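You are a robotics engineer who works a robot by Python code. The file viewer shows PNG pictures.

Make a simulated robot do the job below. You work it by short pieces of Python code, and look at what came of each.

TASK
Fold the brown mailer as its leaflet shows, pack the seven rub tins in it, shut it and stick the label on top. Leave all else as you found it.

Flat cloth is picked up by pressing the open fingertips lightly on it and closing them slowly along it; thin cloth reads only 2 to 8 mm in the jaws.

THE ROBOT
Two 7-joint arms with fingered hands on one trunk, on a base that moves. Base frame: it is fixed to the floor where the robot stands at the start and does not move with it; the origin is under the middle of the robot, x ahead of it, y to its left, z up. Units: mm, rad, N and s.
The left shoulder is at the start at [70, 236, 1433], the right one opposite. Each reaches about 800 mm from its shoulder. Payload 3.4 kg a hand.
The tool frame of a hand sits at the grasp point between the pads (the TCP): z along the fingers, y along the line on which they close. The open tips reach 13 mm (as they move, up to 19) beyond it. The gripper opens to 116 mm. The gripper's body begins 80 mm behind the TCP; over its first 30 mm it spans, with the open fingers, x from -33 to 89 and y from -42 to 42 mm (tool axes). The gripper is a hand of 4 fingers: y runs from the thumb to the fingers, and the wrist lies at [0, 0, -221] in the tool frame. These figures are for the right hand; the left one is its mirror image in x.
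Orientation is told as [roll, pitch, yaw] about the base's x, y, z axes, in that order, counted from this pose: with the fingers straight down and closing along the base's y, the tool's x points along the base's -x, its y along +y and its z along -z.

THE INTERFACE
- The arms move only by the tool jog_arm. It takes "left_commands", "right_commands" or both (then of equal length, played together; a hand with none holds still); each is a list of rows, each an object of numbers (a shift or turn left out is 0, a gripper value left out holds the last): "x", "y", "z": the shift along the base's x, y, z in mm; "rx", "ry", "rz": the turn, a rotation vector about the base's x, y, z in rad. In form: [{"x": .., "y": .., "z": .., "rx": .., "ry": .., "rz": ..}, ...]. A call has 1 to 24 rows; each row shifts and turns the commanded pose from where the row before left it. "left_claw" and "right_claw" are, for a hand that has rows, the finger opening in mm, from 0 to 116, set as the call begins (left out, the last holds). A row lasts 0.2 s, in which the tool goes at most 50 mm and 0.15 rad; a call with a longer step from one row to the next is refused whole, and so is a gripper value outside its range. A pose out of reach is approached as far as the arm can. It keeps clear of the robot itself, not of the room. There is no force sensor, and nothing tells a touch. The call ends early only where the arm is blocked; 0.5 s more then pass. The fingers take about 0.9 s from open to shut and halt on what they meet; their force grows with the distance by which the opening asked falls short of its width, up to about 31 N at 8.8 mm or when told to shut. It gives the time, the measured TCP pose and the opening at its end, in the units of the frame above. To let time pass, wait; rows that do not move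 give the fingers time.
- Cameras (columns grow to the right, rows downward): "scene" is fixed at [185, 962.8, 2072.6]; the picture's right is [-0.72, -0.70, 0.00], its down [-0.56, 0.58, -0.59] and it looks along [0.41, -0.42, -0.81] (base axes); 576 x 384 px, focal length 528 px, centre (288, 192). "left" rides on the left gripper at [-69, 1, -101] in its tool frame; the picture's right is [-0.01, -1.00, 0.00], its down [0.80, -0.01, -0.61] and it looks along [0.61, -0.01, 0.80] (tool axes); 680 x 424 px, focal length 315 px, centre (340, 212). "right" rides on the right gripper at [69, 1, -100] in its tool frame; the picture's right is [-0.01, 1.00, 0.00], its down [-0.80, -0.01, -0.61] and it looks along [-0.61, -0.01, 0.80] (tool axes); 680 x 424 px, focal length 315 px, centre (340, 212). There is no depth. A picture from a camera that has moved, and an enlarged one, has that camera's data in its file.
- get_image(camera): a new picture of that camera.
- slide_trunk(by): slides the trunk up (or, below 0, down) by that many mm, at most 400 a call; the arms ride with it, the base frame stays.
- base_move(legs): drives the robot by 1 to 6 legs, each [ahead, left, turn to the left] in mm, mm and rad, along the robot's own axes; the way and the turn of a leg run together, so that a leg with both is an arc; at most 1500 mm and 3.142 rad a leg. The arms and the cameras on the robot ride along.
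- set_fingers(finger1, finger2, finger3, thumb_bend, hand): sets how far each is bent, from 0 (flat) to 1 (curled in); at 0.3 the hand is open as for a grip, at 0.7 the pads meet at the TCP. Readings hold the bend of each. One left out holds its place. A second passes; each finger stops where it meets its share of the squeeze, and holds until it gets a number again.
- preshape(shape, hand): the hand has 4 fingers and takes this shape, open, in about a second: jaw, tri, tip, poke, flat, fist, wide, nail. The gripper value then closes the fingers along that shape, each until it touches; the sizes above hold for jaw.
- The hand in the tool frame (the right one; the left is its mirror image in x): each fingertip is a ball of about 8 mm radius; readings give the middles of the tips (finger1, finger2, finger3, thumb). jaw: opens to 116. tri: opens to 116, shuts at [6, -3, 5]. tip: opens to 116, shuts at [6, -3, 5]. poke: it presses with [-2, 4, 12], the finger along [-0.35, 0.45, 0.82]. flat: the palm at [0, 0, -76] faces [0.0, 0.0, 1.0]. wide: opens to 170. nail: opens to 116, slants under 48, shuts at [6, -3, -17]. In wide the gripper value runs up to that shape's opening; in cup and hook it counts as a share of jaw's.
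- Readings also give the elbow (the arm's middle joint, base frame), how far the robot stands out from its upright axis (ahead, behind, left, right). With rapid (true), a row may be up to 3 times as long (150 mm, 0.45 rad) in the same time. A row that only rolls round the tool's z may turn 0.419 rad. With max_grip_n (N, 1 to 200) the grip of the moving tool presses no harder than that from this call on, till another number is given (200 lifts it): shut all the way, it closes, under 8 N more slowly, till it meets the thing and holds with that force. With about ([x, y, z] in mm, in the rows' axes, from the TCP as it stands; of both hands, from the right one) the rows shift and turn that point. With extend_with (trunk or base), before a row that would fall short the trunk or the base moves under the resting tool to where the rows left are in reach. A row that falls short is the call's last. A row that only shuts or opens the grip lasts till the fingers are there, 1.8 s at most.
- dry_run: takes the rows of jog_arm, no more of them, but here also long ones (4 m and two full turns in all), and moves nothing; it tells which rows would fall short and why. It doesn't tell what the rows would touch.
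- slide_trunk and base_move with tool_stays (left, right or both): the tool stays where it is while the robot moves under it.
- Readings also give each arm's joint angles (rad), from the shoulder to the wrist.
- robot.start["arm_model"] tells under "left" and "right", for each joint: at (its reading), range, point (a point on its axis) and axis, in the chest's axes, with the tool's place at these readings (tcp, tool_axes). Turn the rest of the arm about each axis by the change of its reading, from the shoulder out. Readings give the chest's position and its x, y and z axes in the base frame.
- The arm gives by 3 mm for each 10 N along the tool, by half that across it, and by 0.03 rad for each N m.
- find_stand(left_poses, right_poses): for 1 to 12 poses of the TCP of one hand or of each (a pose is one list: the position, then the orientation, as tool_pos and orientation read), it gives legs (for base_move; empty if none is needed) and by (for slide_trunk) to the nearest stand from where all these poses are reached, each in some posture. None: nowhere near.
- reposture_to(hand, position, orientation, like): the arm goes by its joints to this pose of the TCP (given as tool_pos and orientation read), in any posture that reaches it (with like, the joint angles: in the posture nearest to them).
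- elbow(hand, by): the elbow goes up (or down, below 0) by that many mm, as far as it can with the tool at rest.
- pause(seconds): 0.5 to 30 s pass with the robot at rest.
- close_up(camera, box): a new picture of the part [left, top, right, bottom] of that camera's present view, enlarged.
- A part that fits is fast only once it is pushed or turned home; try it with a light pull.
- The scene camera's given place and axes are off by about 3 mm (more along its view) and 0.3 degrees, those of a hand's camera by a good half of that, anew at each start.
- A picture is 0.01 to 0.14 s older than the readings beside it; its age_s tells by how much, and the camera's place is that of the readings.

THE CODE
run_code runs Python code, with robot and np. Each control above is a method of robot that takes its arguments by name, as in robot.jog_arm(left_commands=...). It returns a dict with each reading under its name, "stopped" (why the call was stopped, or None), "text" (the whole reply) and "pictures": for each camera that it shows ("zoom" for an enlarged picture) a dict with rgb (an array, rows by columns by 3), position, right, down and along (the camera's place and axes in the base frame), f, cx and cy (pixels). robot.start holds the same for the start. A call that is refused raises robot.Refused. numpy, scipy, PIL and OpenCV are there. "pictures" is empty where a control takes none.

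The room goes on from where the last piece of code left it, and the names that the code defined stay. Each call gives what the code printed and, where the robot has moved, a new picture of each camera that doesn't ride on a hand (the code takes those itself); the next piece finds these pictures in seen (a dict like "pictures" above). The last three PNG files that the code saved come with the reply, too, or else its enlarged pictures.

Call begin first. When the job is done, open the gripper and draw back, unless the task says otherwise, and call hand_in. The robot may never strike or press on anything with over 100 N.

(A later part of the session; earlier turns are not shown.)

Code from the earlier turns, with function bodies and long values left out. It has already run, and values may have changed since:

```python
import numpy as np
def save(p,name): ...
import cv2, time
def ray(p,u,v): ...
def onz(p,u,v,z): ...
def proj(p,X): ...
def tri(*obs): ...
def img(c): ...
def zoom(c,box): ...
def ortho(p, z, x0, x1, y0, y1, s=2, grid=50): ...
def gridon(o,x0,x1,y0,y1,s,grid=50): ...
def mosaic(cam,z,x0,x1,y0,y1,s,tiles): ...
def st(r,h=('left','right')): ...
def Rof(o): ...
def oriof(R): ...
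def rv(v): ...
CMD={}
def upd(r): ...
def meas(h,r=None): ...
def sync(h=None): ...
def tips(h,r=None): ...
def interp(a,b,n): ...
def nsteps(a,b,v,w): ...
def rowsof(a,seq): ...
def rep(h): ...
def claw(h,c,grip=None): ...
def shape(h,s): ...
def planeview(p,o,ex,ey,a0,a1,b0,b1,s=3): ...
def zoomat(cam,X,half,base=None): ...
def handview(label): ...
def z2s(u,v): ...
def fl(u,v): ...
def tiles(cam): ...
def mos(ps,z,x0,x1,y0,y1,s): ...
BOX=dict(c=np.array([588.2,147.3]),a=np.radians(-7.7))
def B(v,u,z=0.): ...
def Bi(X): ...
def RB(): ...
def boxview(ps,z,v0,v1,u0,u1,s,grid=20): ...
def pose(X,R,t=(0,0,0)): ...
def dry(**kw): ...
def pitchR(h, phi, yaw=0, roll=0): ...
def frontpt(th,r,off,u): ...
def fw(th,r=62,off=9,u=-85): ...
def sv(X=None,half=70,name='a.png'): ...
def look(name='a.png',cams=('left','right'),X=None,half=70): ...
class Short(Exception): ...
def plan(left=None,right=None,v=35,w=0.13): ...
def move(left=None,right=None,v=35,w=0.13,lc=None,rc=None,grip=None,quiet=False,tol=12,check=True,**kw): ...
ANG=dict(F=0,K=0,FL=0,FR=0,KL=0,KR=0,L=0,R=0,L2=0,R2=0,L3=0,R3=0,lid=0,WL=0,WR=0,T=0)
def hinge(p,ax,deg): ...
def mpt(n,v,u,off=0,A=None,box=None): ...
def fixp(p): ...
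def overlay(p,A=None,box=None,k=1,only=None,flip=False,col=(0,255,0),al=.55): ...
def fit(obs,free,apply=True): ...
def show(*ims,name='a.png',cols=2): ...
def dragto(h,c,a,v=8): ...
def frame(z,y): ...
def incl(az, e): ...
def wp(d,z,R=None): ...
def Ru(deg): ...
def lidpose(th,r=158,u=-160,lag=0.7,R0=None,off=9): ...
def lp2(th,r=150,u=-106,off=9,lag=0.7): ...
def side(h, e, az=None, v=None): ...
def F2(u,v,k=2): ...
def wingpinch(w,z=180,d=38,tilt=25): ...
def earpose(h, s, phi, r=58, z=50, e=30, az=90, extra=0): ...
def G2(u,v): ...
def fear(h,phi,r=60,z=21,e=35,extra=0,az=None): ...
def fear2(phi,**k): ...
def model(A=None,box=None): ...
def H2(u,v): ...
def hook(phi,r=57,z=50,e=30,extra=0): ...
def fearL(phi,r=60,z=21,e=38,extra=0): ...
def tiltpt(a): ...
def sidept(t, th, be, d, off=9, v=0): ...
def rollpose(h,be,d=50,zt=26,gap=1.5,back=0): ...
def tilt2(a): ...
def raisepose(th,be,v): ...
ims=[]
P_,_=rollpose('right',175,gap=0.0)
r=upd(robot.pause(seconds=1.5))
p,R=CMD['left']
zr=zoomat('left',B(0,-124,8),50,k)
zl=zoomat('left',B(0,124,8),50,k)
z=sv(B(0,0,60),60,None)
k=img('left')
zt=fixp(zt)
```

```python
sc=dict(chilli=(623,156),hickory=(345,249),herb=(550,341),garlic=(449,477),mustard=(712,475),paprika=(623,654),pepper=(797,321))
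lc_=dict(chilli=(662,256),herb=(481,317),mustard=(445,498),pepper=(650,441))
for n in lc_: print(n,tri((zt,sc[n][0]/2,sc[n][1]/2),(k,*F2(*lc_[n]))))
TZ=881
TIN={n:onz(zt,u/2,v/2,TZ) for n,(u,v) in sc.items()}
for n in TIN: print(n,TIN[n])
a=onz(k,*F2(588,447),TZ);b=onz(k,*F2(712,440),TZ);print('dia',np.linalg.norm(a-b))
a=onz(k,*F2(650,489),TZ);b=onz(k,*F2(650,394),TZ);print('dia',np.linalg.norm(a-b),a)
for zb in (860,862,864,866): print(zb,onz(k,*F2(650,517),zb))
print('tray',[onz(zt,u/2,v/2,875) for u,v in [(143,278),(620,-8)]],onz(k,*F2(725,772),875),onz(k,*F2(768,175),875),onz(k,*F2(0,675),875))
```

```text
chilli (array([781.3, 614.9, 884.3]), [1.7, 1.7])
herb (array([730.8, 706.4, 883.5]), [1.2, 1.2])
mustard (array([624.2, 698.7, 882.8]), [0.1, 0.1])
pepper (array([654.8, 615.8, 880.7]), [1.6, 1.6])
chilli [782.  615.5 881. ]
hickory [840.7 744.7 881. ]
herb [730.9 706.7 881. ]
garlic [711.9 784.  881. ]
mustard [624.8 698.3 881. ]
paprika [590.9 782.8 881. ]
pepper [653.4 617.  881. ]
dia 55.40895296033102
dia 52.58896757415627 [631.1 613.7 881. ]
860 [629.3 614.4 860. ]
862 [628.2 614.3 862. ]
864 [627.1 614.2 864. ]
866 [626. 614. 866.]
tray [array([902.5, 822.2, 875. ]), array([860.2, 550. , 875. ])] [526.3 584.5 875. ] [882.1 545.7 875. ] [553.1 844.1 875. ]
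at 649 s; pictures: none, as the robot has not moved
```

```python
TZ=882.5
TIN={n:onz(zt,u/2,v/2,TZ) for n,(u,v) in sc.items()}
move(right=(np.array([520,-20,985.]),Rof([0.25,0,0])),rc=20)
r=upd(robot.base_move(legs=[[0,120,0]],tool_stays='both'));print(r['stopped'],r['robot x, y, heading'],r['stands out'])
r=upd(robot.base_move(legs=[[30,0,0]],tool_stays='both'));print(r['stopped'],r['robot x, y, heading'],r['stands out'])
sync();rep('left');rep('right');print(r['chest position'])
Rv=Rof([0,0,-np.pi*1.5]);Ru_=Rof([0,0,-np.pi])
for n in TIN:
    print(n);dry(left=[(np.array([*TIN[n][:2],930.]),Ru_),(np.array([*TIN[n][:2],878.]),Ru_)])
dry(left=[(B(0,0,120),Rv),(B(12,-85,120),Rv),(B(12,-85,18),Rv)])
```

```text
right pos [521.5 -20.5 984.8] err [ 1.5 -0.5 -0.2] aerr(deg) [ 0.2 -0.3  0.2] open 20.4 q [1.44, 1.65, -1.76, 2.31, 1.57, -1.18, -0.96] elb [274.0, -240.0, 1277.0]
None [199.3, 397.1, -0.004] [407.0, 263.0, 534.0, 565.0]
None [229.9, 397.3, -0.001] [375.0, 263.0, 541.0, 560.0]
left pos [ 558.6  602.4 1010.6] err [0. 0. 0.] aerr(deg) [0. 0. 0.] open 116.0 q [1.44, 1.2, -1.62, 2.4, 1.4, -1.48, -0.36] elb [425.0, 876.0, 1264.0]
right pos [520.7 -18.8 986.3] err [0. 0. 0.] aerr(deg) [0. 0. 0.] open 20.2 q [1.41, 1.93, -1.72, 2.14, 1.71, -1.24, -1.44] elb [230.0, -107.0, 1289.0]
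[230.0, 393.4, 1280.0]
chilli
every row is in reach
left fingertips at the last pose, as now bent (base frame): [[763.0, 551.0, 873.0], [801.0, 550.0, 873.0], [801.0, 682.0, 873.0], [763.0, 682.0, 873.0]]
hickory
every row is in reach
left fingertips at the last pose, as now bent (base frame): [[821.0, 680.0, 873.0], [859.0, 679.0, 873.0], [859.0, 811.0, 873.0], [821.0, 811.0, 873.0]]
herb
every row is in reach
left fingertips at the last pose, as now bent (base frame): [[712.0, 642.0, 873.0], [750.0, 641.0, 873.0], [750.0, 773.0, 873.0], [712.0, 773.0, 873.0]]
garlic
every row is in reach
left fingertips at the last pose, as now bent (base frame): [[693.0, 719.0, 873.0], [731.0, 718.0, 873.0], [731.0, 850.0, 873.0], [693.0, 850.0, 873.0]]
mustard
every row is in reach
left fingertips at the last pose, as now bent (base frame): [[606.0, 634.0, 873.0], [644.0, 633.0, 873.0], [644.0, 765.0, 873.0], [606.0, 765.0, 873.0]]
paprika
every row is in reach
left fingertips at the last pose, as now bent (base frame): [[572.0, 718.0, 873.0], [610.0, 717.0, 873.0], [610.0, 849.0, 873.0], [572.0, 849.0, 873.0]]
pepper
every row is in reach
left fingertips at the last pose, as now bent (base frame): [[634.0, 553.0, 873.0], [672.0, 552.0, 873.0], [672.0, 684.0, 873.0], [634.0, 684.0, 873.0]]
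left hand would fall short: row 2, 3 (row 2: the arm would meet the robot's body; short by 14.0 mm and 0.0 rad; no clear posture reaches the last pose from here; it does with the base -71.0 mm ahead and -71.0 to the left; it does with the tool turned by [-0.192, -0.192, 0.0] rad about the base axes; with extend_with the robot looks for a place from which the rows are in reach)
left fingertips at the last pose, as now bent (base frame): [[503.0, 201.0, 873.0], [502.0, 163.0, 873.0], [634.0, 163.0, 873.0], [634.0, 201.0, 873.0]]
at 654 s; pictures: scene
```

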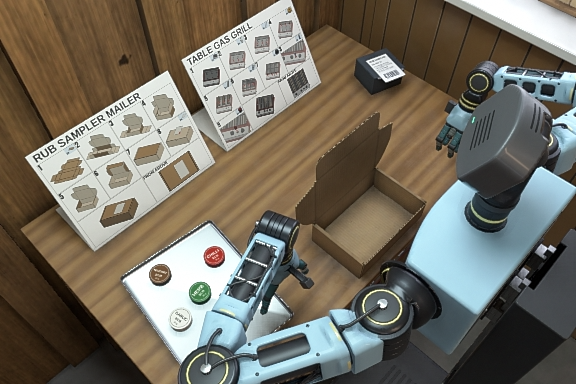

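```python
move(left=[(B(-10,200,130),pitchR('left',0)),(B(-10,127,110),None)],lc=50)
move(left=(B(-10,127,50),None),v=20)
claw('left',0,grip=15)
dragto('left',[560,346],0.)
claw('left',50,grip=200)
p,R=CMD['left'];move(left=[(p+[0,0,70],R),(np.array([600,617,990.]),Ru_)],lc=76)
z=sv(B(0,0,40),55,None);show(overlay(z,k=2))
dry(left=[(B(0,130,130),Rv),(B(12,-85,120),Rv),(B(12,-85,18),Rv)])
```

```text
left pos [545.  392.8 969.1] err [-0.5 -0.7 -0.9] aerr(deg) [ 0.1 -0.2 -0. ] open 49.7 q [1.33, 0.36, -1.66, 2.04, 1.28, -1.52, 0.13] elb [555.0, 697.0, 1216.0]
left pos [545.6 394.2 909.5] err [ 0.1  0.7 -0.5] aerr(deg) [ 0.2 -0.2 -0. ] open 49.7 q [1.25, 0.34, -1.77, 1.95, 1.16, -1.41, 0.11] elb [550.0, 693.0, 1193.0]
left pos [550.9 472.  909.6] err [ 0.9 -1.  -0.4] aerr(deg) [-0.1 -0.2 -0. ] open 6.6 q [1.26, 0.63, -1.8, 2.13, 1.13, -1.37, 0.0] elb [524.0, 767.0, 1204.0]
left pos [600.6 616.6 989.3] err [ 0.6 -0.4 -0.7] aerr(deg) [-0.1 -0.2 -0. ] open 75.5 q [1.41, 1.16, -1.66, 2.22, 1.38, -1.43, -0.49] elb [434.0, 868.0, 1256.0]
every row is in reach
left fingertips at the last pose, as now bent (base frame): [[526.0, 280.0, 873.0], [526.0, 242.0, 873.0], [618.0, 242.0, 873.0], [618.0, 280.0, 874.0]]
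at 666 s; pictures: scene, a.png
```

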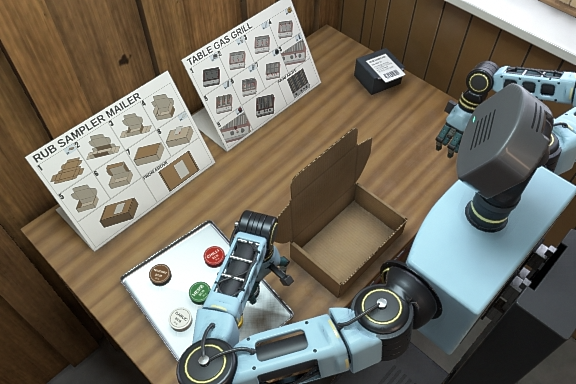

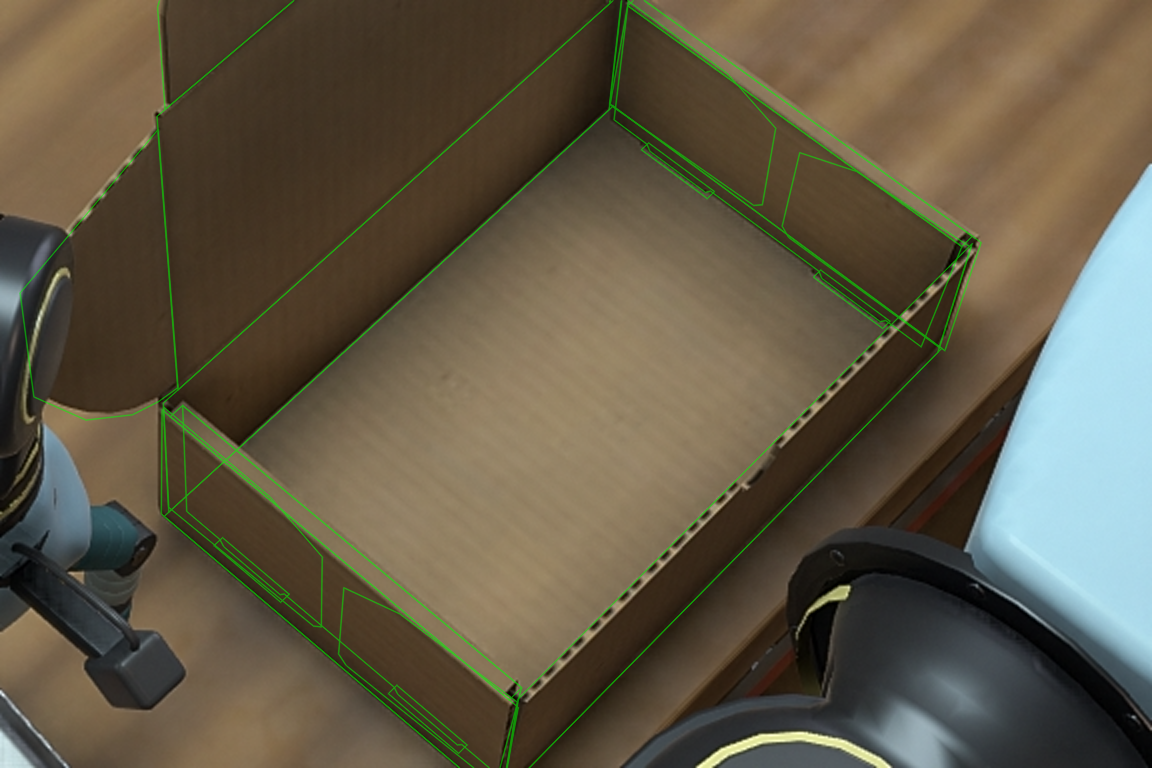

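```python
TR=[np.array(p) for p in [(526.3,584.5),(882.1,545.7),(908,815),(553.1,850)]]
def segd(p,a,b):
    t=np.clip((p-a)@(b-a)/((b-a)@(b-a)),0,1);return np.linalg.norm(p-a-t*(b-a))
LEFTT=dict(TIN)
def bestyaw(n):
    best=None
    for y in np.arange(-270,-179,5):
        R=Rof([0,0,np.radians(y)]);c=99
        for a in (-19,19):
            for b in (-43,43):
                q=(TIN[n]+R@[a,b,0])[:2]
                for m,X in LEFTT.items():
                    if m!=n:c=min(c,np.linalg.norm(q-X[:2])-27.3-9)
                for i in range(4): c=min(c,segd(q,TR[i],TR[(i+1)%4])-8-9)
        sc_=min(c,15)-(y+270)*0.02
        if best is None or sc_>best[0]:best=(sc_,y,c)
    return best[1:]
def circ(im,p,X,r=27.3,k=1,flip=True,col=(0,255,0)):
    im=np.ascontiguousarray(im);t=np.linspace(0,2*np.pi,60)
    q=proj(fixp(p),np.array(X)+r*np.stack([np.cos(t),np.sin(t),0*t],1))*k
    if flip:q=np.array(im.shape[1::-1])-q
    cv2.polylines(im,[((q-.5)*16).astype(np.int32)],True,col,1,cv2.LINE_AA,4);return im
def over(n):
    y,c=bestyaw(n);print(n,y,round(c,1));R=Rof([0,0,np.radians(y)])
    move(left=[(np.array([*TIN[n][:2],975.]),R),(np.array([*TIN[n][:2],912.]),R)],lc=70,grip=200,quiet=True)
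    k=img('left');return circ(k['rgb'][::-1,::-1].copy(),k,TIN[n]),k
im,k=over('pepper');rep('left');show(im)
```

```text
pepper -270 5.9
left pos [653.3 617.9 911.1] err [ 0.5  0.5 -0.9] aerr(deg) [-0.1 -0.1  0. ] open 69.2 q [1.37, 0.98, -1.79, 1.91, 1.32, -1.25, -2.15] elb [469.0, 842.0, 1236.0]
at 669 s; pictures: scene, a.png
```

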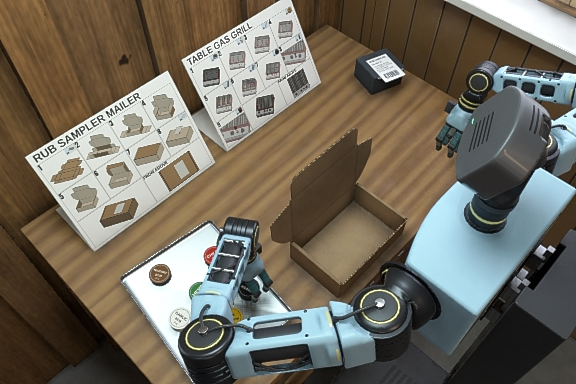

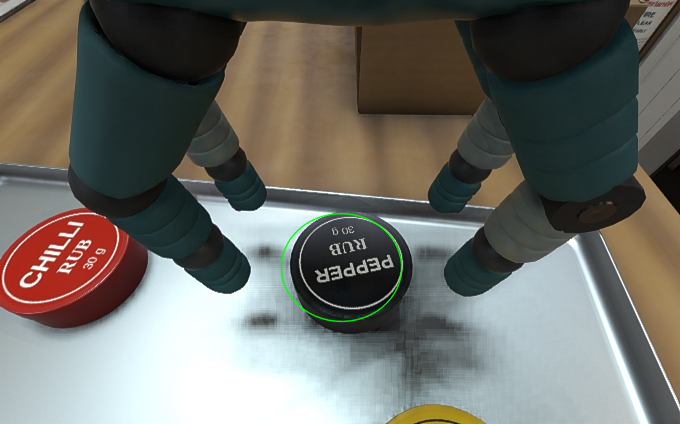

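```python
_img=img
def img(c):
    p=_img(c)
    if c=='left': p=dict(p,position=p['position']+3.2*np.array(p['right']))
    return p
def pick(n):
    move(left=(np.array([*TIN[n][:2],879.]),None),v=12,quiet=True)
    o=claw('left',0,grip=10)
    print(n,'grip',o,np.round([t[2] for t in tips('left')],1))
    move(left=[(np.array([*TIN[n][:2],900.]),None)],v=10,quiet=True)
    r=move(left=[(np.array([*TIN[n][:2],975.]),None)],v=30,quiet=True)
    print('after lift',r['left_opening']);LEFTT.pop(n,None)
    return r['left_opening']
def carry(v,u,R=None):
    R=Rv if R is None else R
    move(left=[(B(0,230,118),R),(B(v,u,115),R)],v=35,quiet=True)
def lower(v,u,op):
    move(left=(B(v,u,40),None),v=18,quiet=True)
    move(left=(B(v,u,19.5),None),v=7)
    claw('left',op,grip=200)
pick('pepper');carry(12,-84.5)
k=img('left');show(overlay(k,flip=True,k=1.5))
```

```text
pepper grip 38.7 [872.4 873.3 873.3 874.1]
after lift 38.3
at 677 s; pictures: scene, a.png
```

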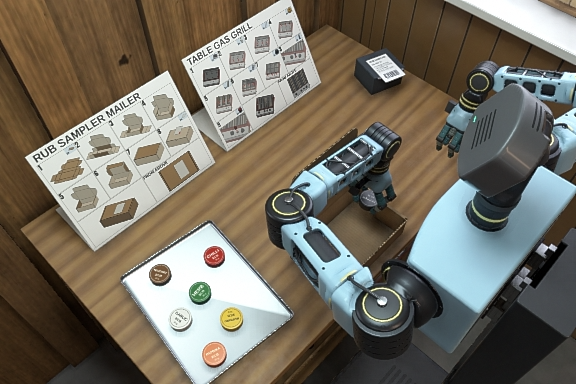

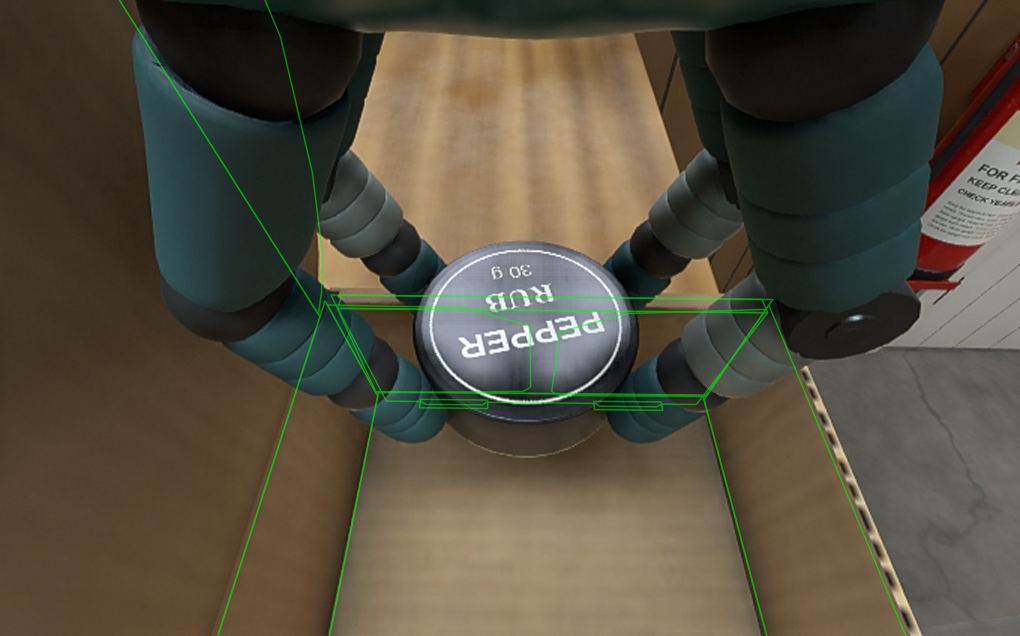

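```python
def img(c):
    p=_img(c)
    if c=='left': p=dict(p,position=p['position']+3.2*np.array(p['right'])-3.0*np.array(p['down']))
    return p
lower(12,-84.5,50)
move(left=(B(12,-84.5,55),None),v=12,quiet=True)
k=img('left');im1=circ(overlay(k,flip=True),k,B(12,-84.5,22.5))
def nudge(u,v0=12,v1=52):
    # shut fingers, cradling the tin from the front
    move(left=(B(v0,u,62),None),quiet=True);claw('left',0)
    move(left=[(B(v0-44,u,62),None),(B(v0-44,u,40),None)],v=20,quiet=True)
    move(left=(B(v0-44,u,19.5),None),v=10,quiet=True)
    move(left=(B(v1-35.5,u,19.5),None),v=6)
    move(left=[(B(v1-42,u,19.5),None),(B(5,u,105),None)],v=25,quiet=True)
nudge(-84.5)
k=img('left');im2=circ(overlay(k,flip=True),k,B(52,-84.5,22.5))
show(im1,im2)
```

```text
left pos [573.3 260.9 879.1] err [ 1.3 -0.6 -0.4] aerr(deg) [-0.1  0.3  0. ] open 38.4 q [1.22, -0.17, -1.81, 1.32, 1.27, -1.32, -1.57] elb [546.0, 555.0, 1183.0]
left pos [576.4 260.3 878.6] err [-0.1 -1.2 -0.9] aerr(deg) [-0.   0.1  0. ] open 0.1 q [1.23, -0.17, -1.81, 1.31, 1.28, -1.32, -1.58] elb [544.0, 556.0, 1184.0]
at 692 s; pictures: scene, a.png
```

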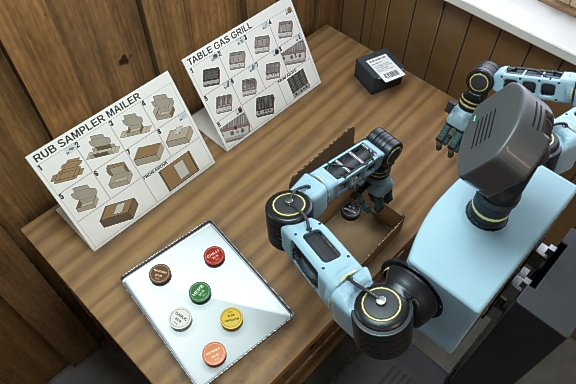

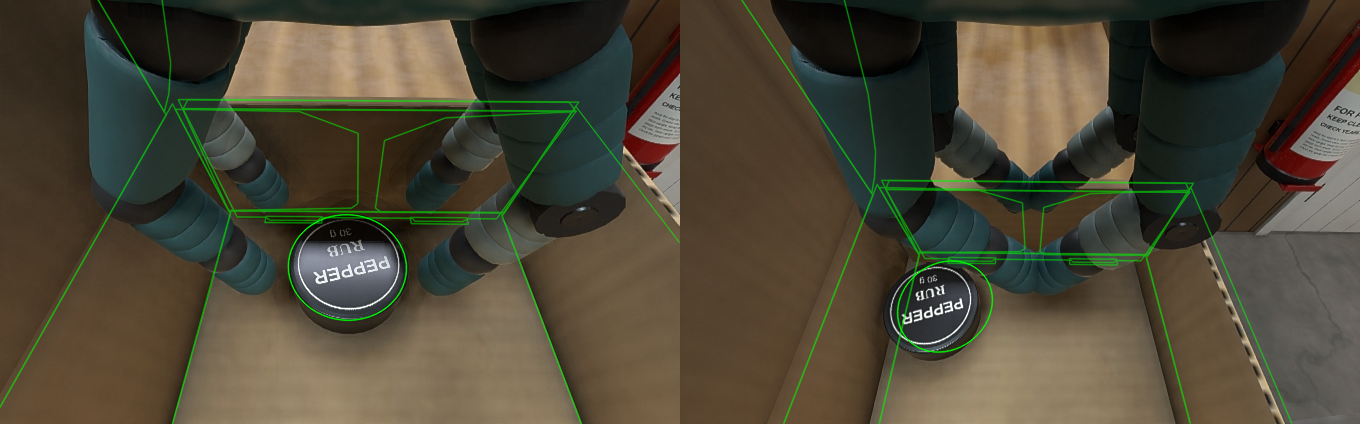

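```python
BOX['c']=BOX['c']+[3.3,0]
def nudge(u,v0=12,v1=52):
    move(left=(B(v0,u,62),None),quiet=True);claw('left',0)
    move(left=[(B(v0-47,u,62),None),(B(v0-47,u,40),None)],v=20,quiet=True)
    move(left=(B(v0-47,u,19.5),None),v=10,quiet=True)
    move(left=(B(v1-41,u,19.5),None),v=6,quiet=True)
    move(left=[(B(v1-47,u,19.5),None),(B(5,u,105),None)],v=25,quiet=True)
def leave(): move(left=[(B(0,230,118),None)],quiet=True)
leave()
im0,k=over('mustard');pick('mustard');carry(12,-28);lower(12,-28,50)
move(left=(B(12,-28,55),None),v=12,quiet=True);nudge(-28)
k=img('left');im2=circ(overlay(k,flip=True),k,B(52,-28,22.5))
show(im0,im2)
```

```text
mustard -270 24.3
mustard grip 40.7 [875.5 874.4 874.  874.7]
after lift 39.3
left pos [576.4 318.  879. ] err [ 1.1  0.  -0.5] aerr(deg) [-0.   0.2  0. ] open 38.8 q [1.25, 0.04, -1.83, 1.55, 1.24, -1.3, -1.54] elb [556.0, 613.0, 1189.0]
at 718 s; pictures: scene, a.png
```

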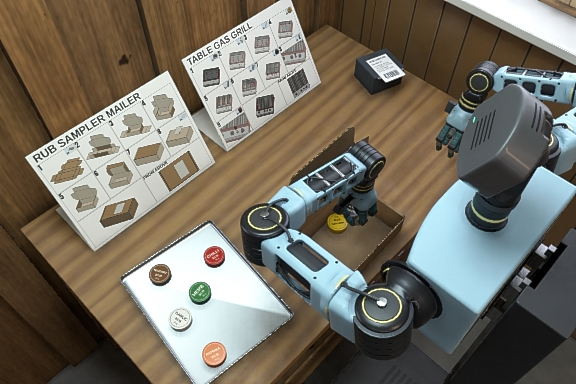

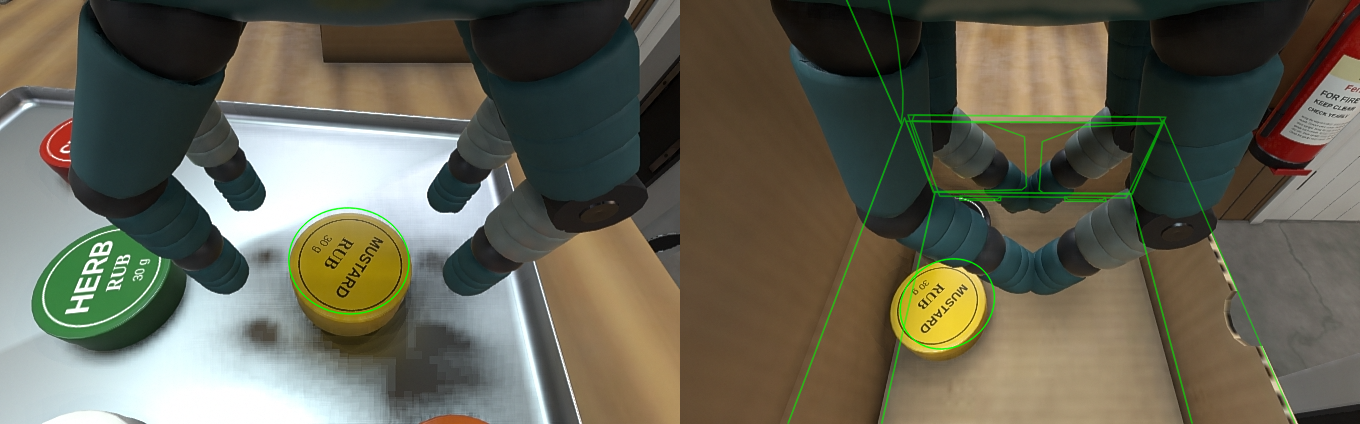

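```python
leave()
im0,k=over('chilli');pick('chilli');carry(12,29.5);lower(12,29.5,50)
move(left=(B(12,29.5,55),None),v=12,quiet=True);nudge(29.5,v1=49.5)
leave()
im1,k=over('herb')
z=sv(B(0,0,20),45,None);im=overlay(z,k=2,al=.35)
for u in (-84.5,-28,29.5): im=circ(im,z,B(52,u,22),k=2,flip=False)
show(im,name='b.png');show(im0,im1)
```

```text
chilli -270 18.4
chilli grip 38.8 [872.2 873.5 873.5 871.9]
after lift 38.5
left pos [576.9 373.9 879.5] err [ 1.6 -1.6  0. ] aerr(deg) [-0.3 -0.   0.1] open 38.3 q [1.26, 0.24, -1.83, 1.75, 1.2, -1.3, -1.54] elb [555.0, 666.0, 1188.0]
herb -270 26.7
at 749 s; pictures: scene, b.png, a.png
```

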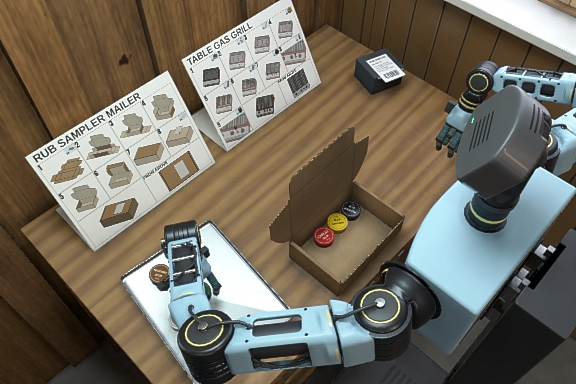

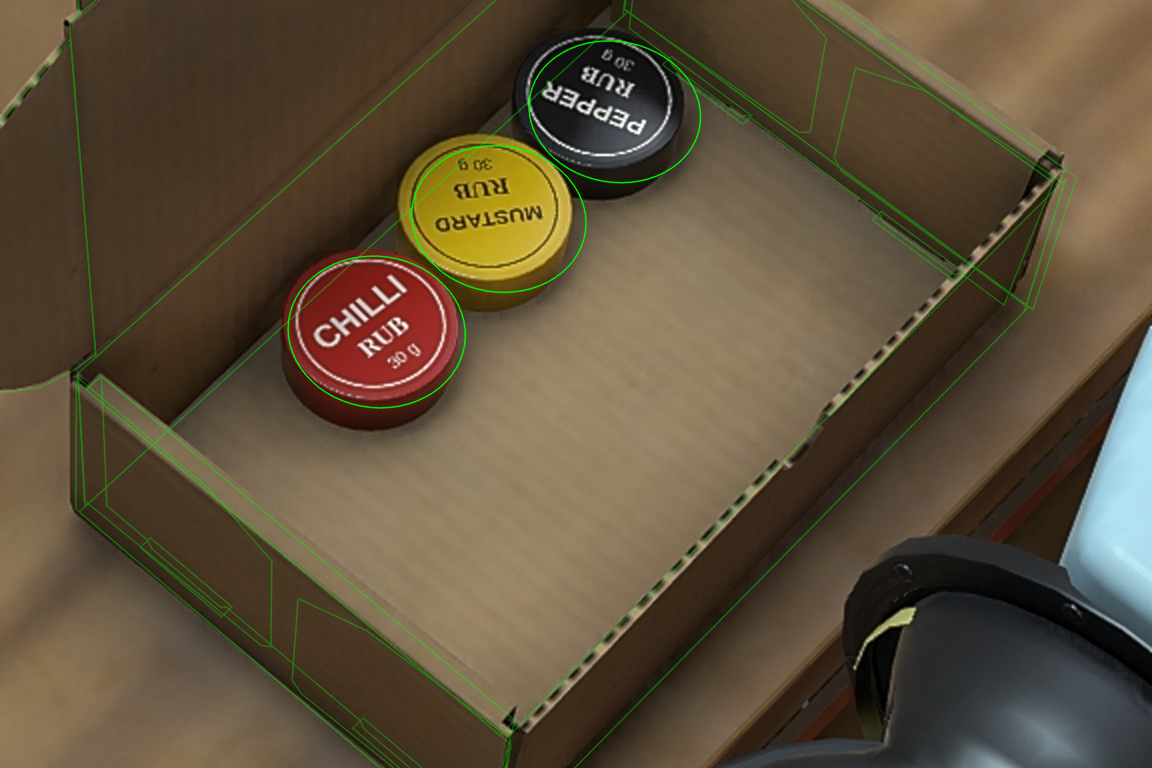

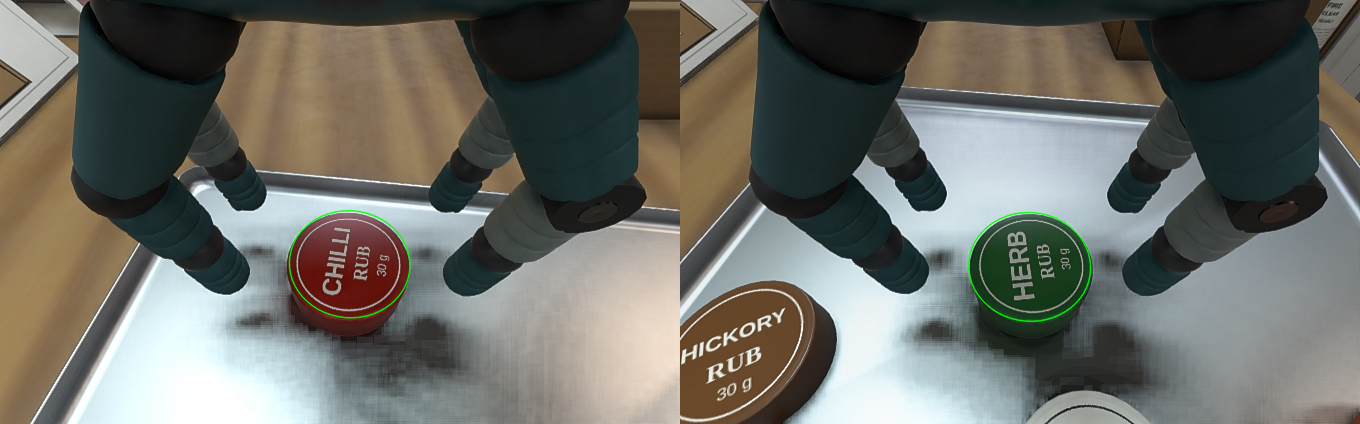

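```python
fit([(z,(1056/2,169/2),'F',(-157.6,-127.9)),(z,(523/2,730/2),'F',(-157.6,127.9)),(z,(72/2,376/2),'L',(83.5,206.3)),(z,(74/2,509/2),'L',(83.5,130.4))],['x','y','a'])
for q in [(598,98),(485,208),(371,325)]: print(Bi(onz(fixp(z),q[0]/2,q[1]/2,882.3)))
Rv=RB()@Rof([0,0,-np.pi*1.5])
pick('herb');carry(12,86);lower(12,86,50)
move(left=(B(12,86,55),None),v=12,quiet=True);nudge(86,v1=49.5)
leave()
im1,k=over('paprika')
z=sv(B(0,0,20),45,None);im=overlay(z,k=2,al=.35)
for u in (-84.5,-28,29.5,86): im=circ(im,z,B(52,u,22),k=2,flip=False)
show(im,name='b.png');show(im1)
```

```text
{'x': np.float64(565.6), 'y': np.float64(344.9), 'a': np.float64(0.9)} res mm [ 0.8 -1.  -2.1 -0.6  1.   1.6  0.2 -0. ]
[ 55.4 -84.3  22.3]
[ 54.9 -27.6  22.3]
[52.9 29.4 22.3]
herb grip 38.7 [873.5 872.5 872.5 874.2]
after lift 39.2
left pos [578.4 429.3 879.2] err [ 2.2 -1.8 -0.3] aerr(deg) [0.1 0.  0.1] open 39.0 q [1.28, 0.43, -1.86, 1.89, 1.17, -1.28, -1.57] elb [547.0, 719.0, 1194.0]
paprika -185 2.8
at 776 s; pictures: scene, b.png, a.png
```

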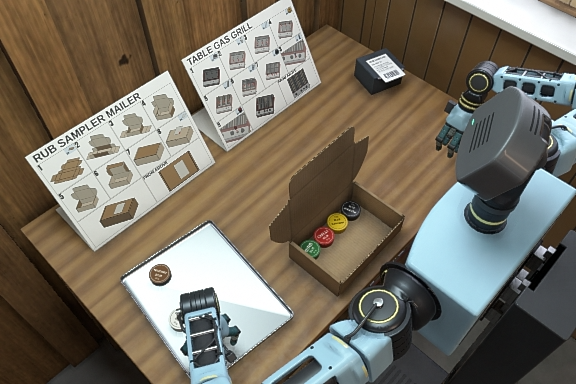

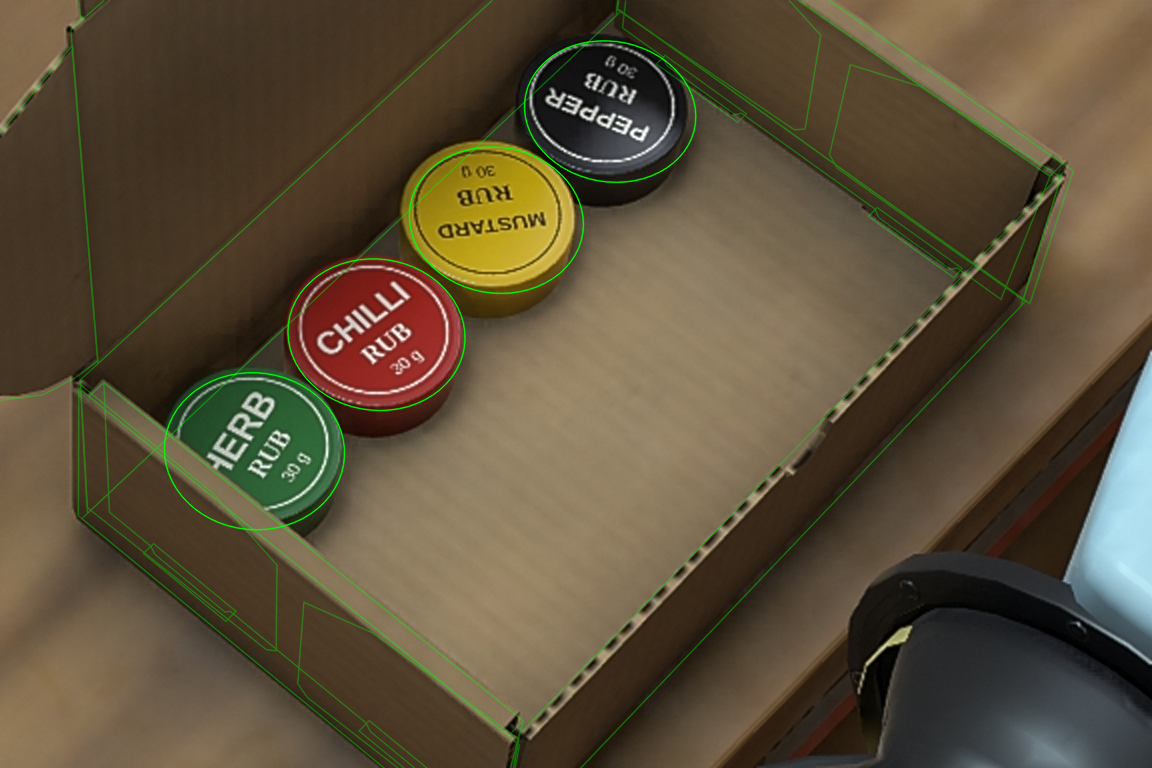

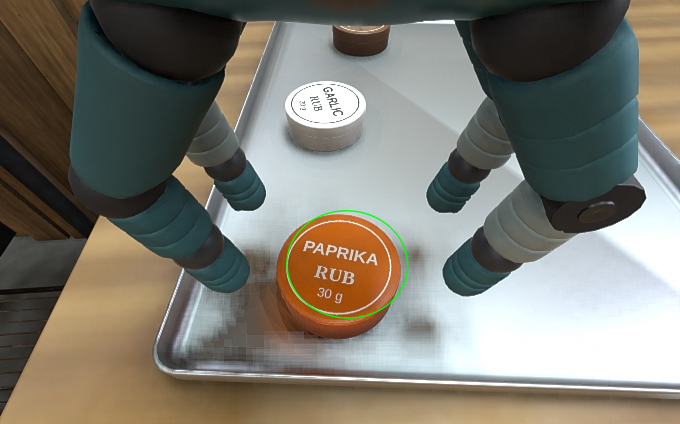

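```python
TIN['paprika']=TIN['paprika']+[-1.5,3.8,0]
move(left=(np.array([*TIN['paprika'][:2],910.]),None),quiet=True)
pick('paprika');carry(-16,-57);lower(-16,-57,47)
move(left=(B(-16,-57,55),None),v=10,quiet=True);move(left=(B(-10,-57,110),None),quiet=True)
k=img('left');im0=circ(overlay(k,flip=True,al=.3),k,B(-16,-57,22))
leave()
im1,k=over('garlic')
show(im0,im1)
```

```text
paprika grip 39.0 [872.9 873.4 873.9 874.3]
after lift 39.4
left pos [551.9 285.5 879.3] err [ 1.4 -2.2 -0.2] aerr(deg) [-0.4  0.1 -0.1] open 39.2 q [1.18, -0.05, -1.77, 1.52, 1.18, -1.38, -1.48] elb [546.0, 586.0, 1167.0]
garlic -270 9.8
at 797 s; pictures: scene, a.png
```

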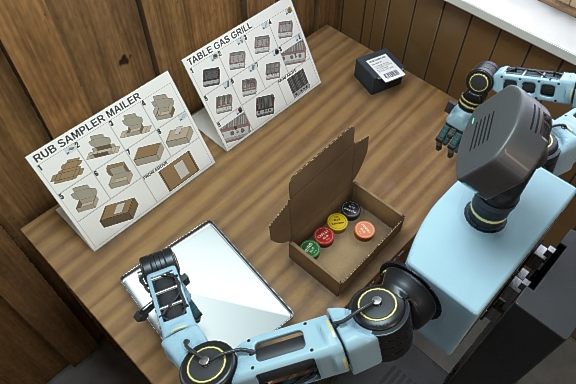

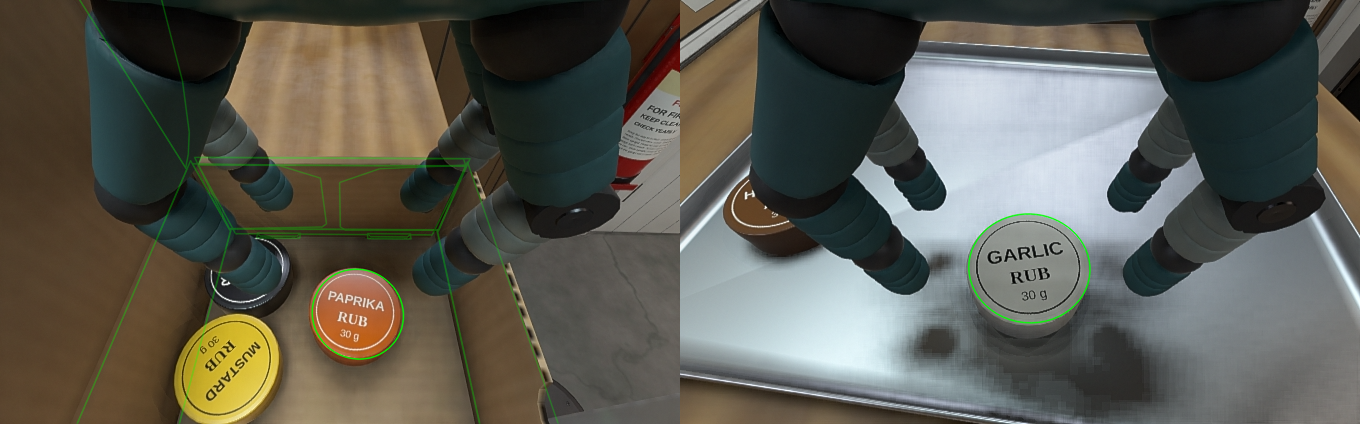

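```python
pick('garlic');carry(-16,2);lower(-16,2,47)
move(left=(B(-16,2,55),None),v=10,quiet=True);move(left=(B(-10,2,110),None),quiet=True)
k=img('left');im0=circ(overlay(k,flip=True,al=.3),k,B(-16,2,22))
leave()
move(left=(np.array([700,700,985.]),None),quiet=True)
im1,k=over('hickory');rep('left')
show(im0,im1)
```

```text
garlic grip 39.3 [875.9 874.9 875.9 875.4]
after lift 39.0
left pos [551.7 345.2 880.1] err [ 2.1 -1.5  0.6] aerr(deg) [0.2 0.1 0.1] open 38.8 q [1.19, 0.15, -1.78, 1.73, 1.15, -1.38, -1.46] elb [550.0, 643.0, 1171.0]
hickory -190 15.0
left pos [839.6 742.5 913.5] err [-0.3 -2.5  1.5] aerr(deg) [ 0.   0.1 -0.1] open 69.0 q [1.31, 0.51, -1.54, 0.58, 1.52, -1.32, -1.67] elb [545.0, 740.0, 1208.0]
at 819 s; pictures: scene, a.png
```

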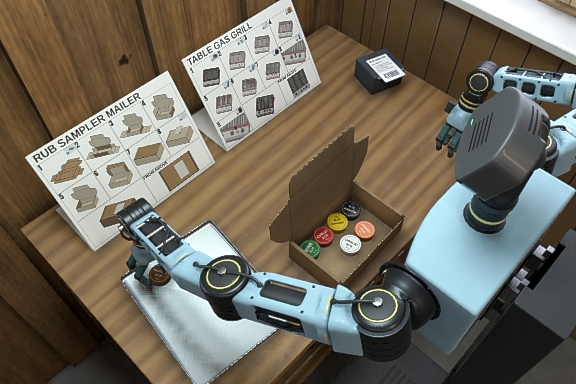

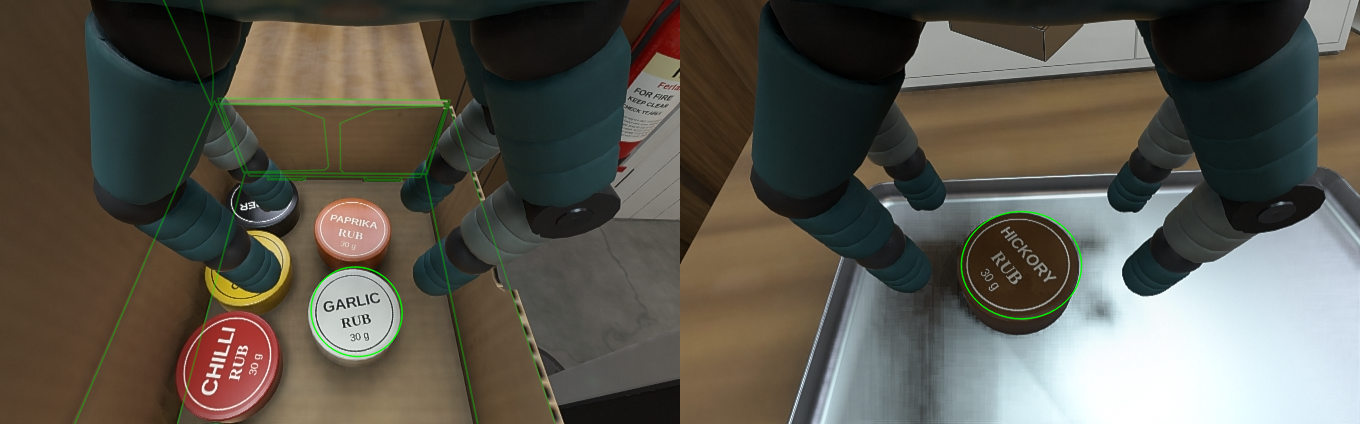

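```python
TIN['hickory']=TIN['hickory']+[-1,2,0]
move(left=(np.array([*TIN['hickory'][:2],910.]),None),quiet=True)
pick('hickory');move(left=(np.array([620,680,980.]),Rv),quiet=True)
carry(-16,61);lower(-16,61,47)
move(left=(B(-16,61,55),None),v=10,quiet=True);move(left=(B(-10,61,110),None),quiet=True)
leave()
move(left=(np.array([600,640,1000.]),Ru_))
z=sv(B(0,0,60),60,None);show(overlay(z,k=2,al=.35))
```

```text
hickory grip 39.1 [876.4 876.4 876.9 876.6]
after lift 39.0
left pos [549.8 404.2 880.1] err [ 1.2 -1.5  0.6] aerr(deg) [-0.4 -0.   0.1] open 39.0 q [1.2, 0.37, -1.8, 1.92, 1.11, -1.36, -1.48] elb [543.0, 706.0, 1175.0]
left pos [ 601.7  637.7 1001.6] err [ 1.7 -2.3  1.6] aerr(deg) [-0.2  0.1 -0.2] open 46.9 q [1.33, 1.23, -1.52, 2.23, 1.4, -1.48, -0.57] elb [416.0, 877.0, 1256.0]
at 842 s; pictures: scene, a.png
```

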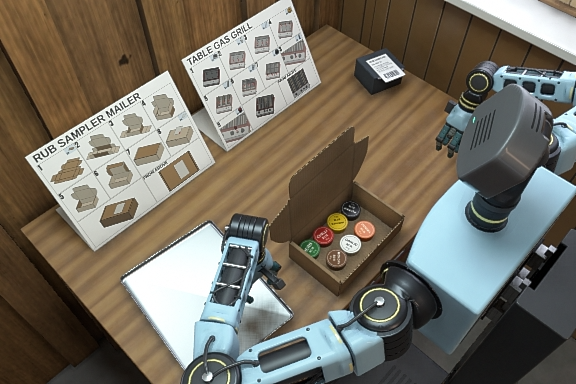

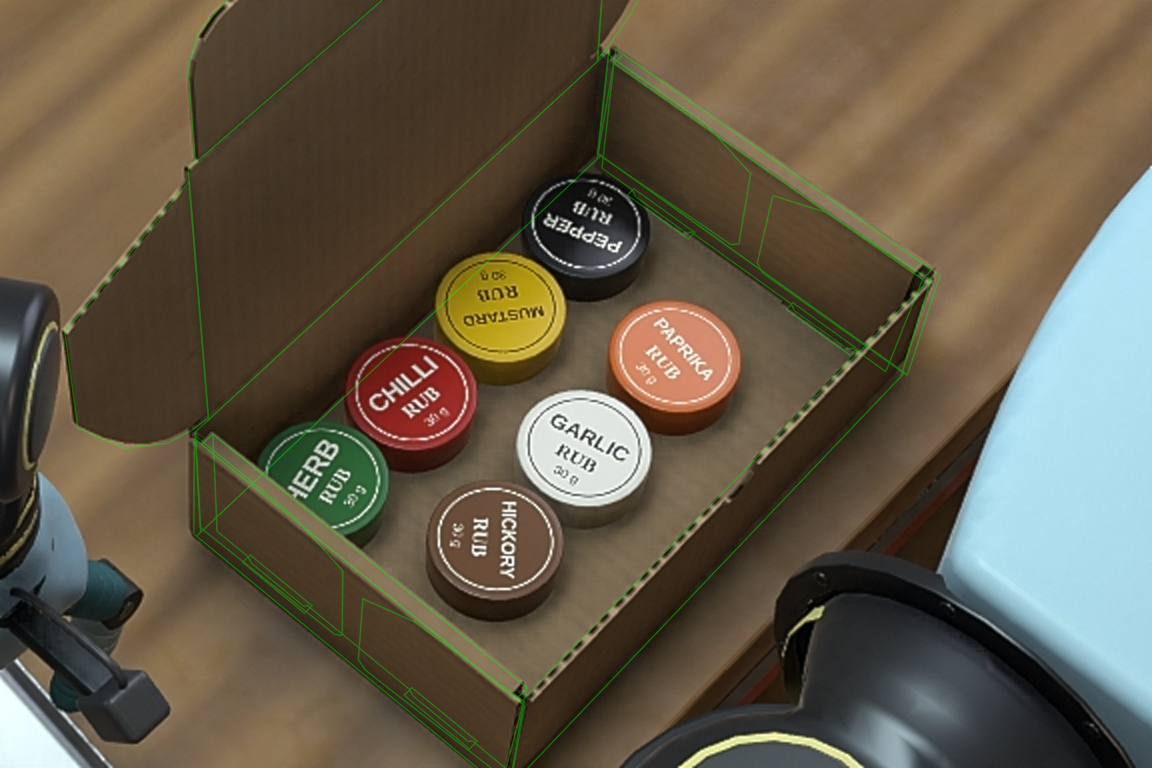

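```python
r=upd(robot.slide_trunk(by=110,tool_stays='both'));print(r['stopped'],r['chest position']);sync()
def lidpt(l,u,off=0,A=None):
    # point on the lid l mm from its hinge; off>0 on the inner (front) side
    return mpt('lid',157.6+l,u,off,A)
def backstop(h,l,u,gap=0,az=20):
    s=1 if h=='left' else -1;a=np.radians(az)
    R=frame([np.cos(a),-s*np.sin(a),0],[-np.sin(a)*1,-s*np.cos(a),0]) 
    return pose(lidpt(l,u,10+gap),R,(19*s,0,5))
def tuckpull(be,r=54,u=-50,extra=0):
    X=mpt('T',317+r,u,-9.3-extra,dict(T=be));ph=np.radians(18+0.3*be)
    return pose(X,frame([np.sin(ph),0,-np.cos(ph)],[1,0,0]),(0,38,5.5))
print(backstop('left',144,55)[1],backstop('right',144,-55)[1])
BL=[(B(-60,200,200),pitchR('left',40,-15)),backstop('left',144,55,gap=60),backstop('left',144,55)]
TP=[(B(0,-230,260),frame([.3,0,-1],[.7,.7,0])),(tuckpull(0,r=100,u=-170,extra=12)),tuckpull(0,r=95,extra=12),tuckpull(0,extra=12)]
dry(left=BL);dry(right=TP+[tuckpull(b) for b in (0,30,60,90,102)])
```

```text
None [230.2, 393.6, 1388.4]
[[ 0.  -0.3  0.9]
 [ 0.  -0.9 -0.3]
 [ 1.   0.   0. ]] [[ 0.  -0.4  0.9]
 [ 0.   0.9  0.4]
 [-1.   0.   0. ]]
left hand would fall short: row 1, 2, 3 (row 1: joint 4 at its end (1 is at the shoulder); short by 75.0 mm and 0.384 rad; another posture of the arm reaches the last pose; with extend_with the robot looks for a place from which the rows are in reach)
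left fingertips at the last pose, as now bent (base frame): [[640.0, 372.0, 1044.0], [639.0, 372.0, 1082.0], [660.0, 431.0, 1082.0], [660.0, 431.0, 1044.0]]
right hand would fall short: row 1, 2, 7, 8 (row 1: joint 4 at its end (1 is at the shoulder); short by 33.0 mm and 0.14 rad; another posture of the arm reaches the last pose; with extend_with the robot looks for a place from which the rows are in reach)
right fingertips at the last pose, as now bent (base frame): [[594.0, 314.0, 1083.0], [594.0, 276.0, 1083.0], [570.0, 275.0, 1056.0], [571.0, 313.0, 1055.0]]
at 844 s; pictures: scene
```

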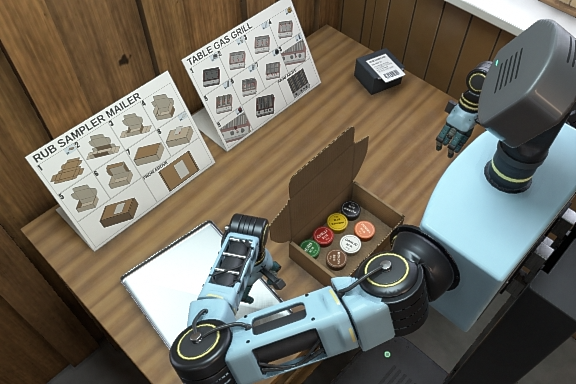

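```python
r=upd(robot.slide_trunk(by=-70,tool_stays='both'))
r=upd(robot.base_move(legs=[[-130,-45,0]],tool_stays='both'));print(r['stopped'],r['robot x, y, heading'],r['chest position']);sync();rep('left');rep('right')
BL=[(B(-20,240,190),pitchR('left',35,-15)),(B(-10,100,200),pitchR('left',70,-20)),backstop('left',144,55,gap=50),backstop('left',144,55)]
TP=[(B(40,-260,260),frame([.2,0,-1],[.7,.7,0])),(tuckpull(0,r=100,u=-170,extra=12)),tuckpull(0,r=95,extra=12),tuckpull(0,extra=12)]
dry(left=BL);dry(right=TP+[tuckpull(b) for b in (0,30,60,90,102)])
```

```text
None [99.0, 350.1, -0.0] [102.5, 348.8, 1321.3]
left pos [ 603.2  637.2 1000.9] err [0. 0. 0.] aerr(deg) [0. 0. 0.] open 46.9 q [1.32, 0.97, -1.54, 1.6, 1.43, -1.4, -0.94] elb [343.0, 795.0, 1276.0]
right pos [522.3 -18.1 985.7] err [0. 0. 0.] aerr(deg) [0. 0. 0.] open 20.2 q [1.35, 1.4, -1.7, 1.75, 1.72, -1.16, -1.29] elb [243.0, -153.0, 1300.0]
every row is in reach
left fingertips at the last pose, as now bent (base frame): [[639.0, 372.0, 1043.0], [639.0, 372.0, 1081.0], [659.0, 431.0, 1081.0], [659.0, 431.0, 1043.0]]
every row is in reach
right fingertips at the last pose, as now bent (base frame): [[594.0, 314.0, 1083.0], [594.0, 276.0, 1083.0], [571.0, 276.0, 1056.0], [571.0, 314.0, 1055.0]]
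at 850 s; pictures: scene
```

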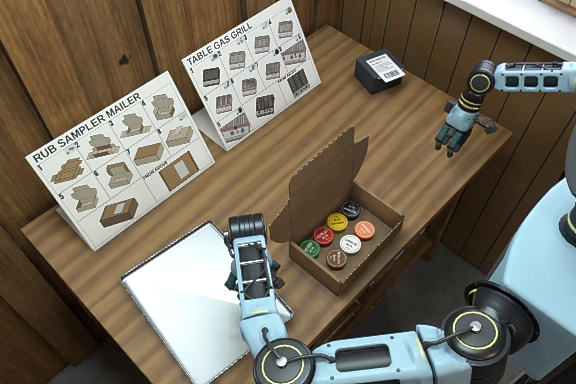

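```python
move(left=BL[:3],lc=0)
move(right=TP,rc=60)
move(left=BL[3],v=10)
k=img('right');kl=img('left');z=sv(B(60,0,220),60,None)
show(overlay(k,flip=True),overlay(kl,flip=True),overlay(z))
```

```text
left pos [ 596.7  399.6 1066.5] err [ 1.2 -2.5  1.1] aerr(deg) [ 0.1  0.2 -0. ] open 0.0 q [0.78, 0.77, -1.66, 2.05, -0.96, -1.1, 0.3] elb [320.0, 755.0, 1169.0]
right pos [ 650.8  295.7 1142.1] err [ 0.8 -0.5  0.7] aerr(deg) [-0.1  0.2 -0.2] open 59.2 q [1.62, 0.41, -1.55, 1.57, 1.34, -1.49, 1.15] elb [432.0, 30.0, 1335.0]
left pos [ 644.7  402.  1062.7] err [-0.7 -0.9  0.8] aerr(deg) [ 0.1  0.3 -0.1] open 0.0 q [0.86, 0.73, -1.63, 1.92, -0.89, -1.01, 0.34] elb [336.0, 744.0, 1171.0]
at 861 s; pictures: scene, a.png
```

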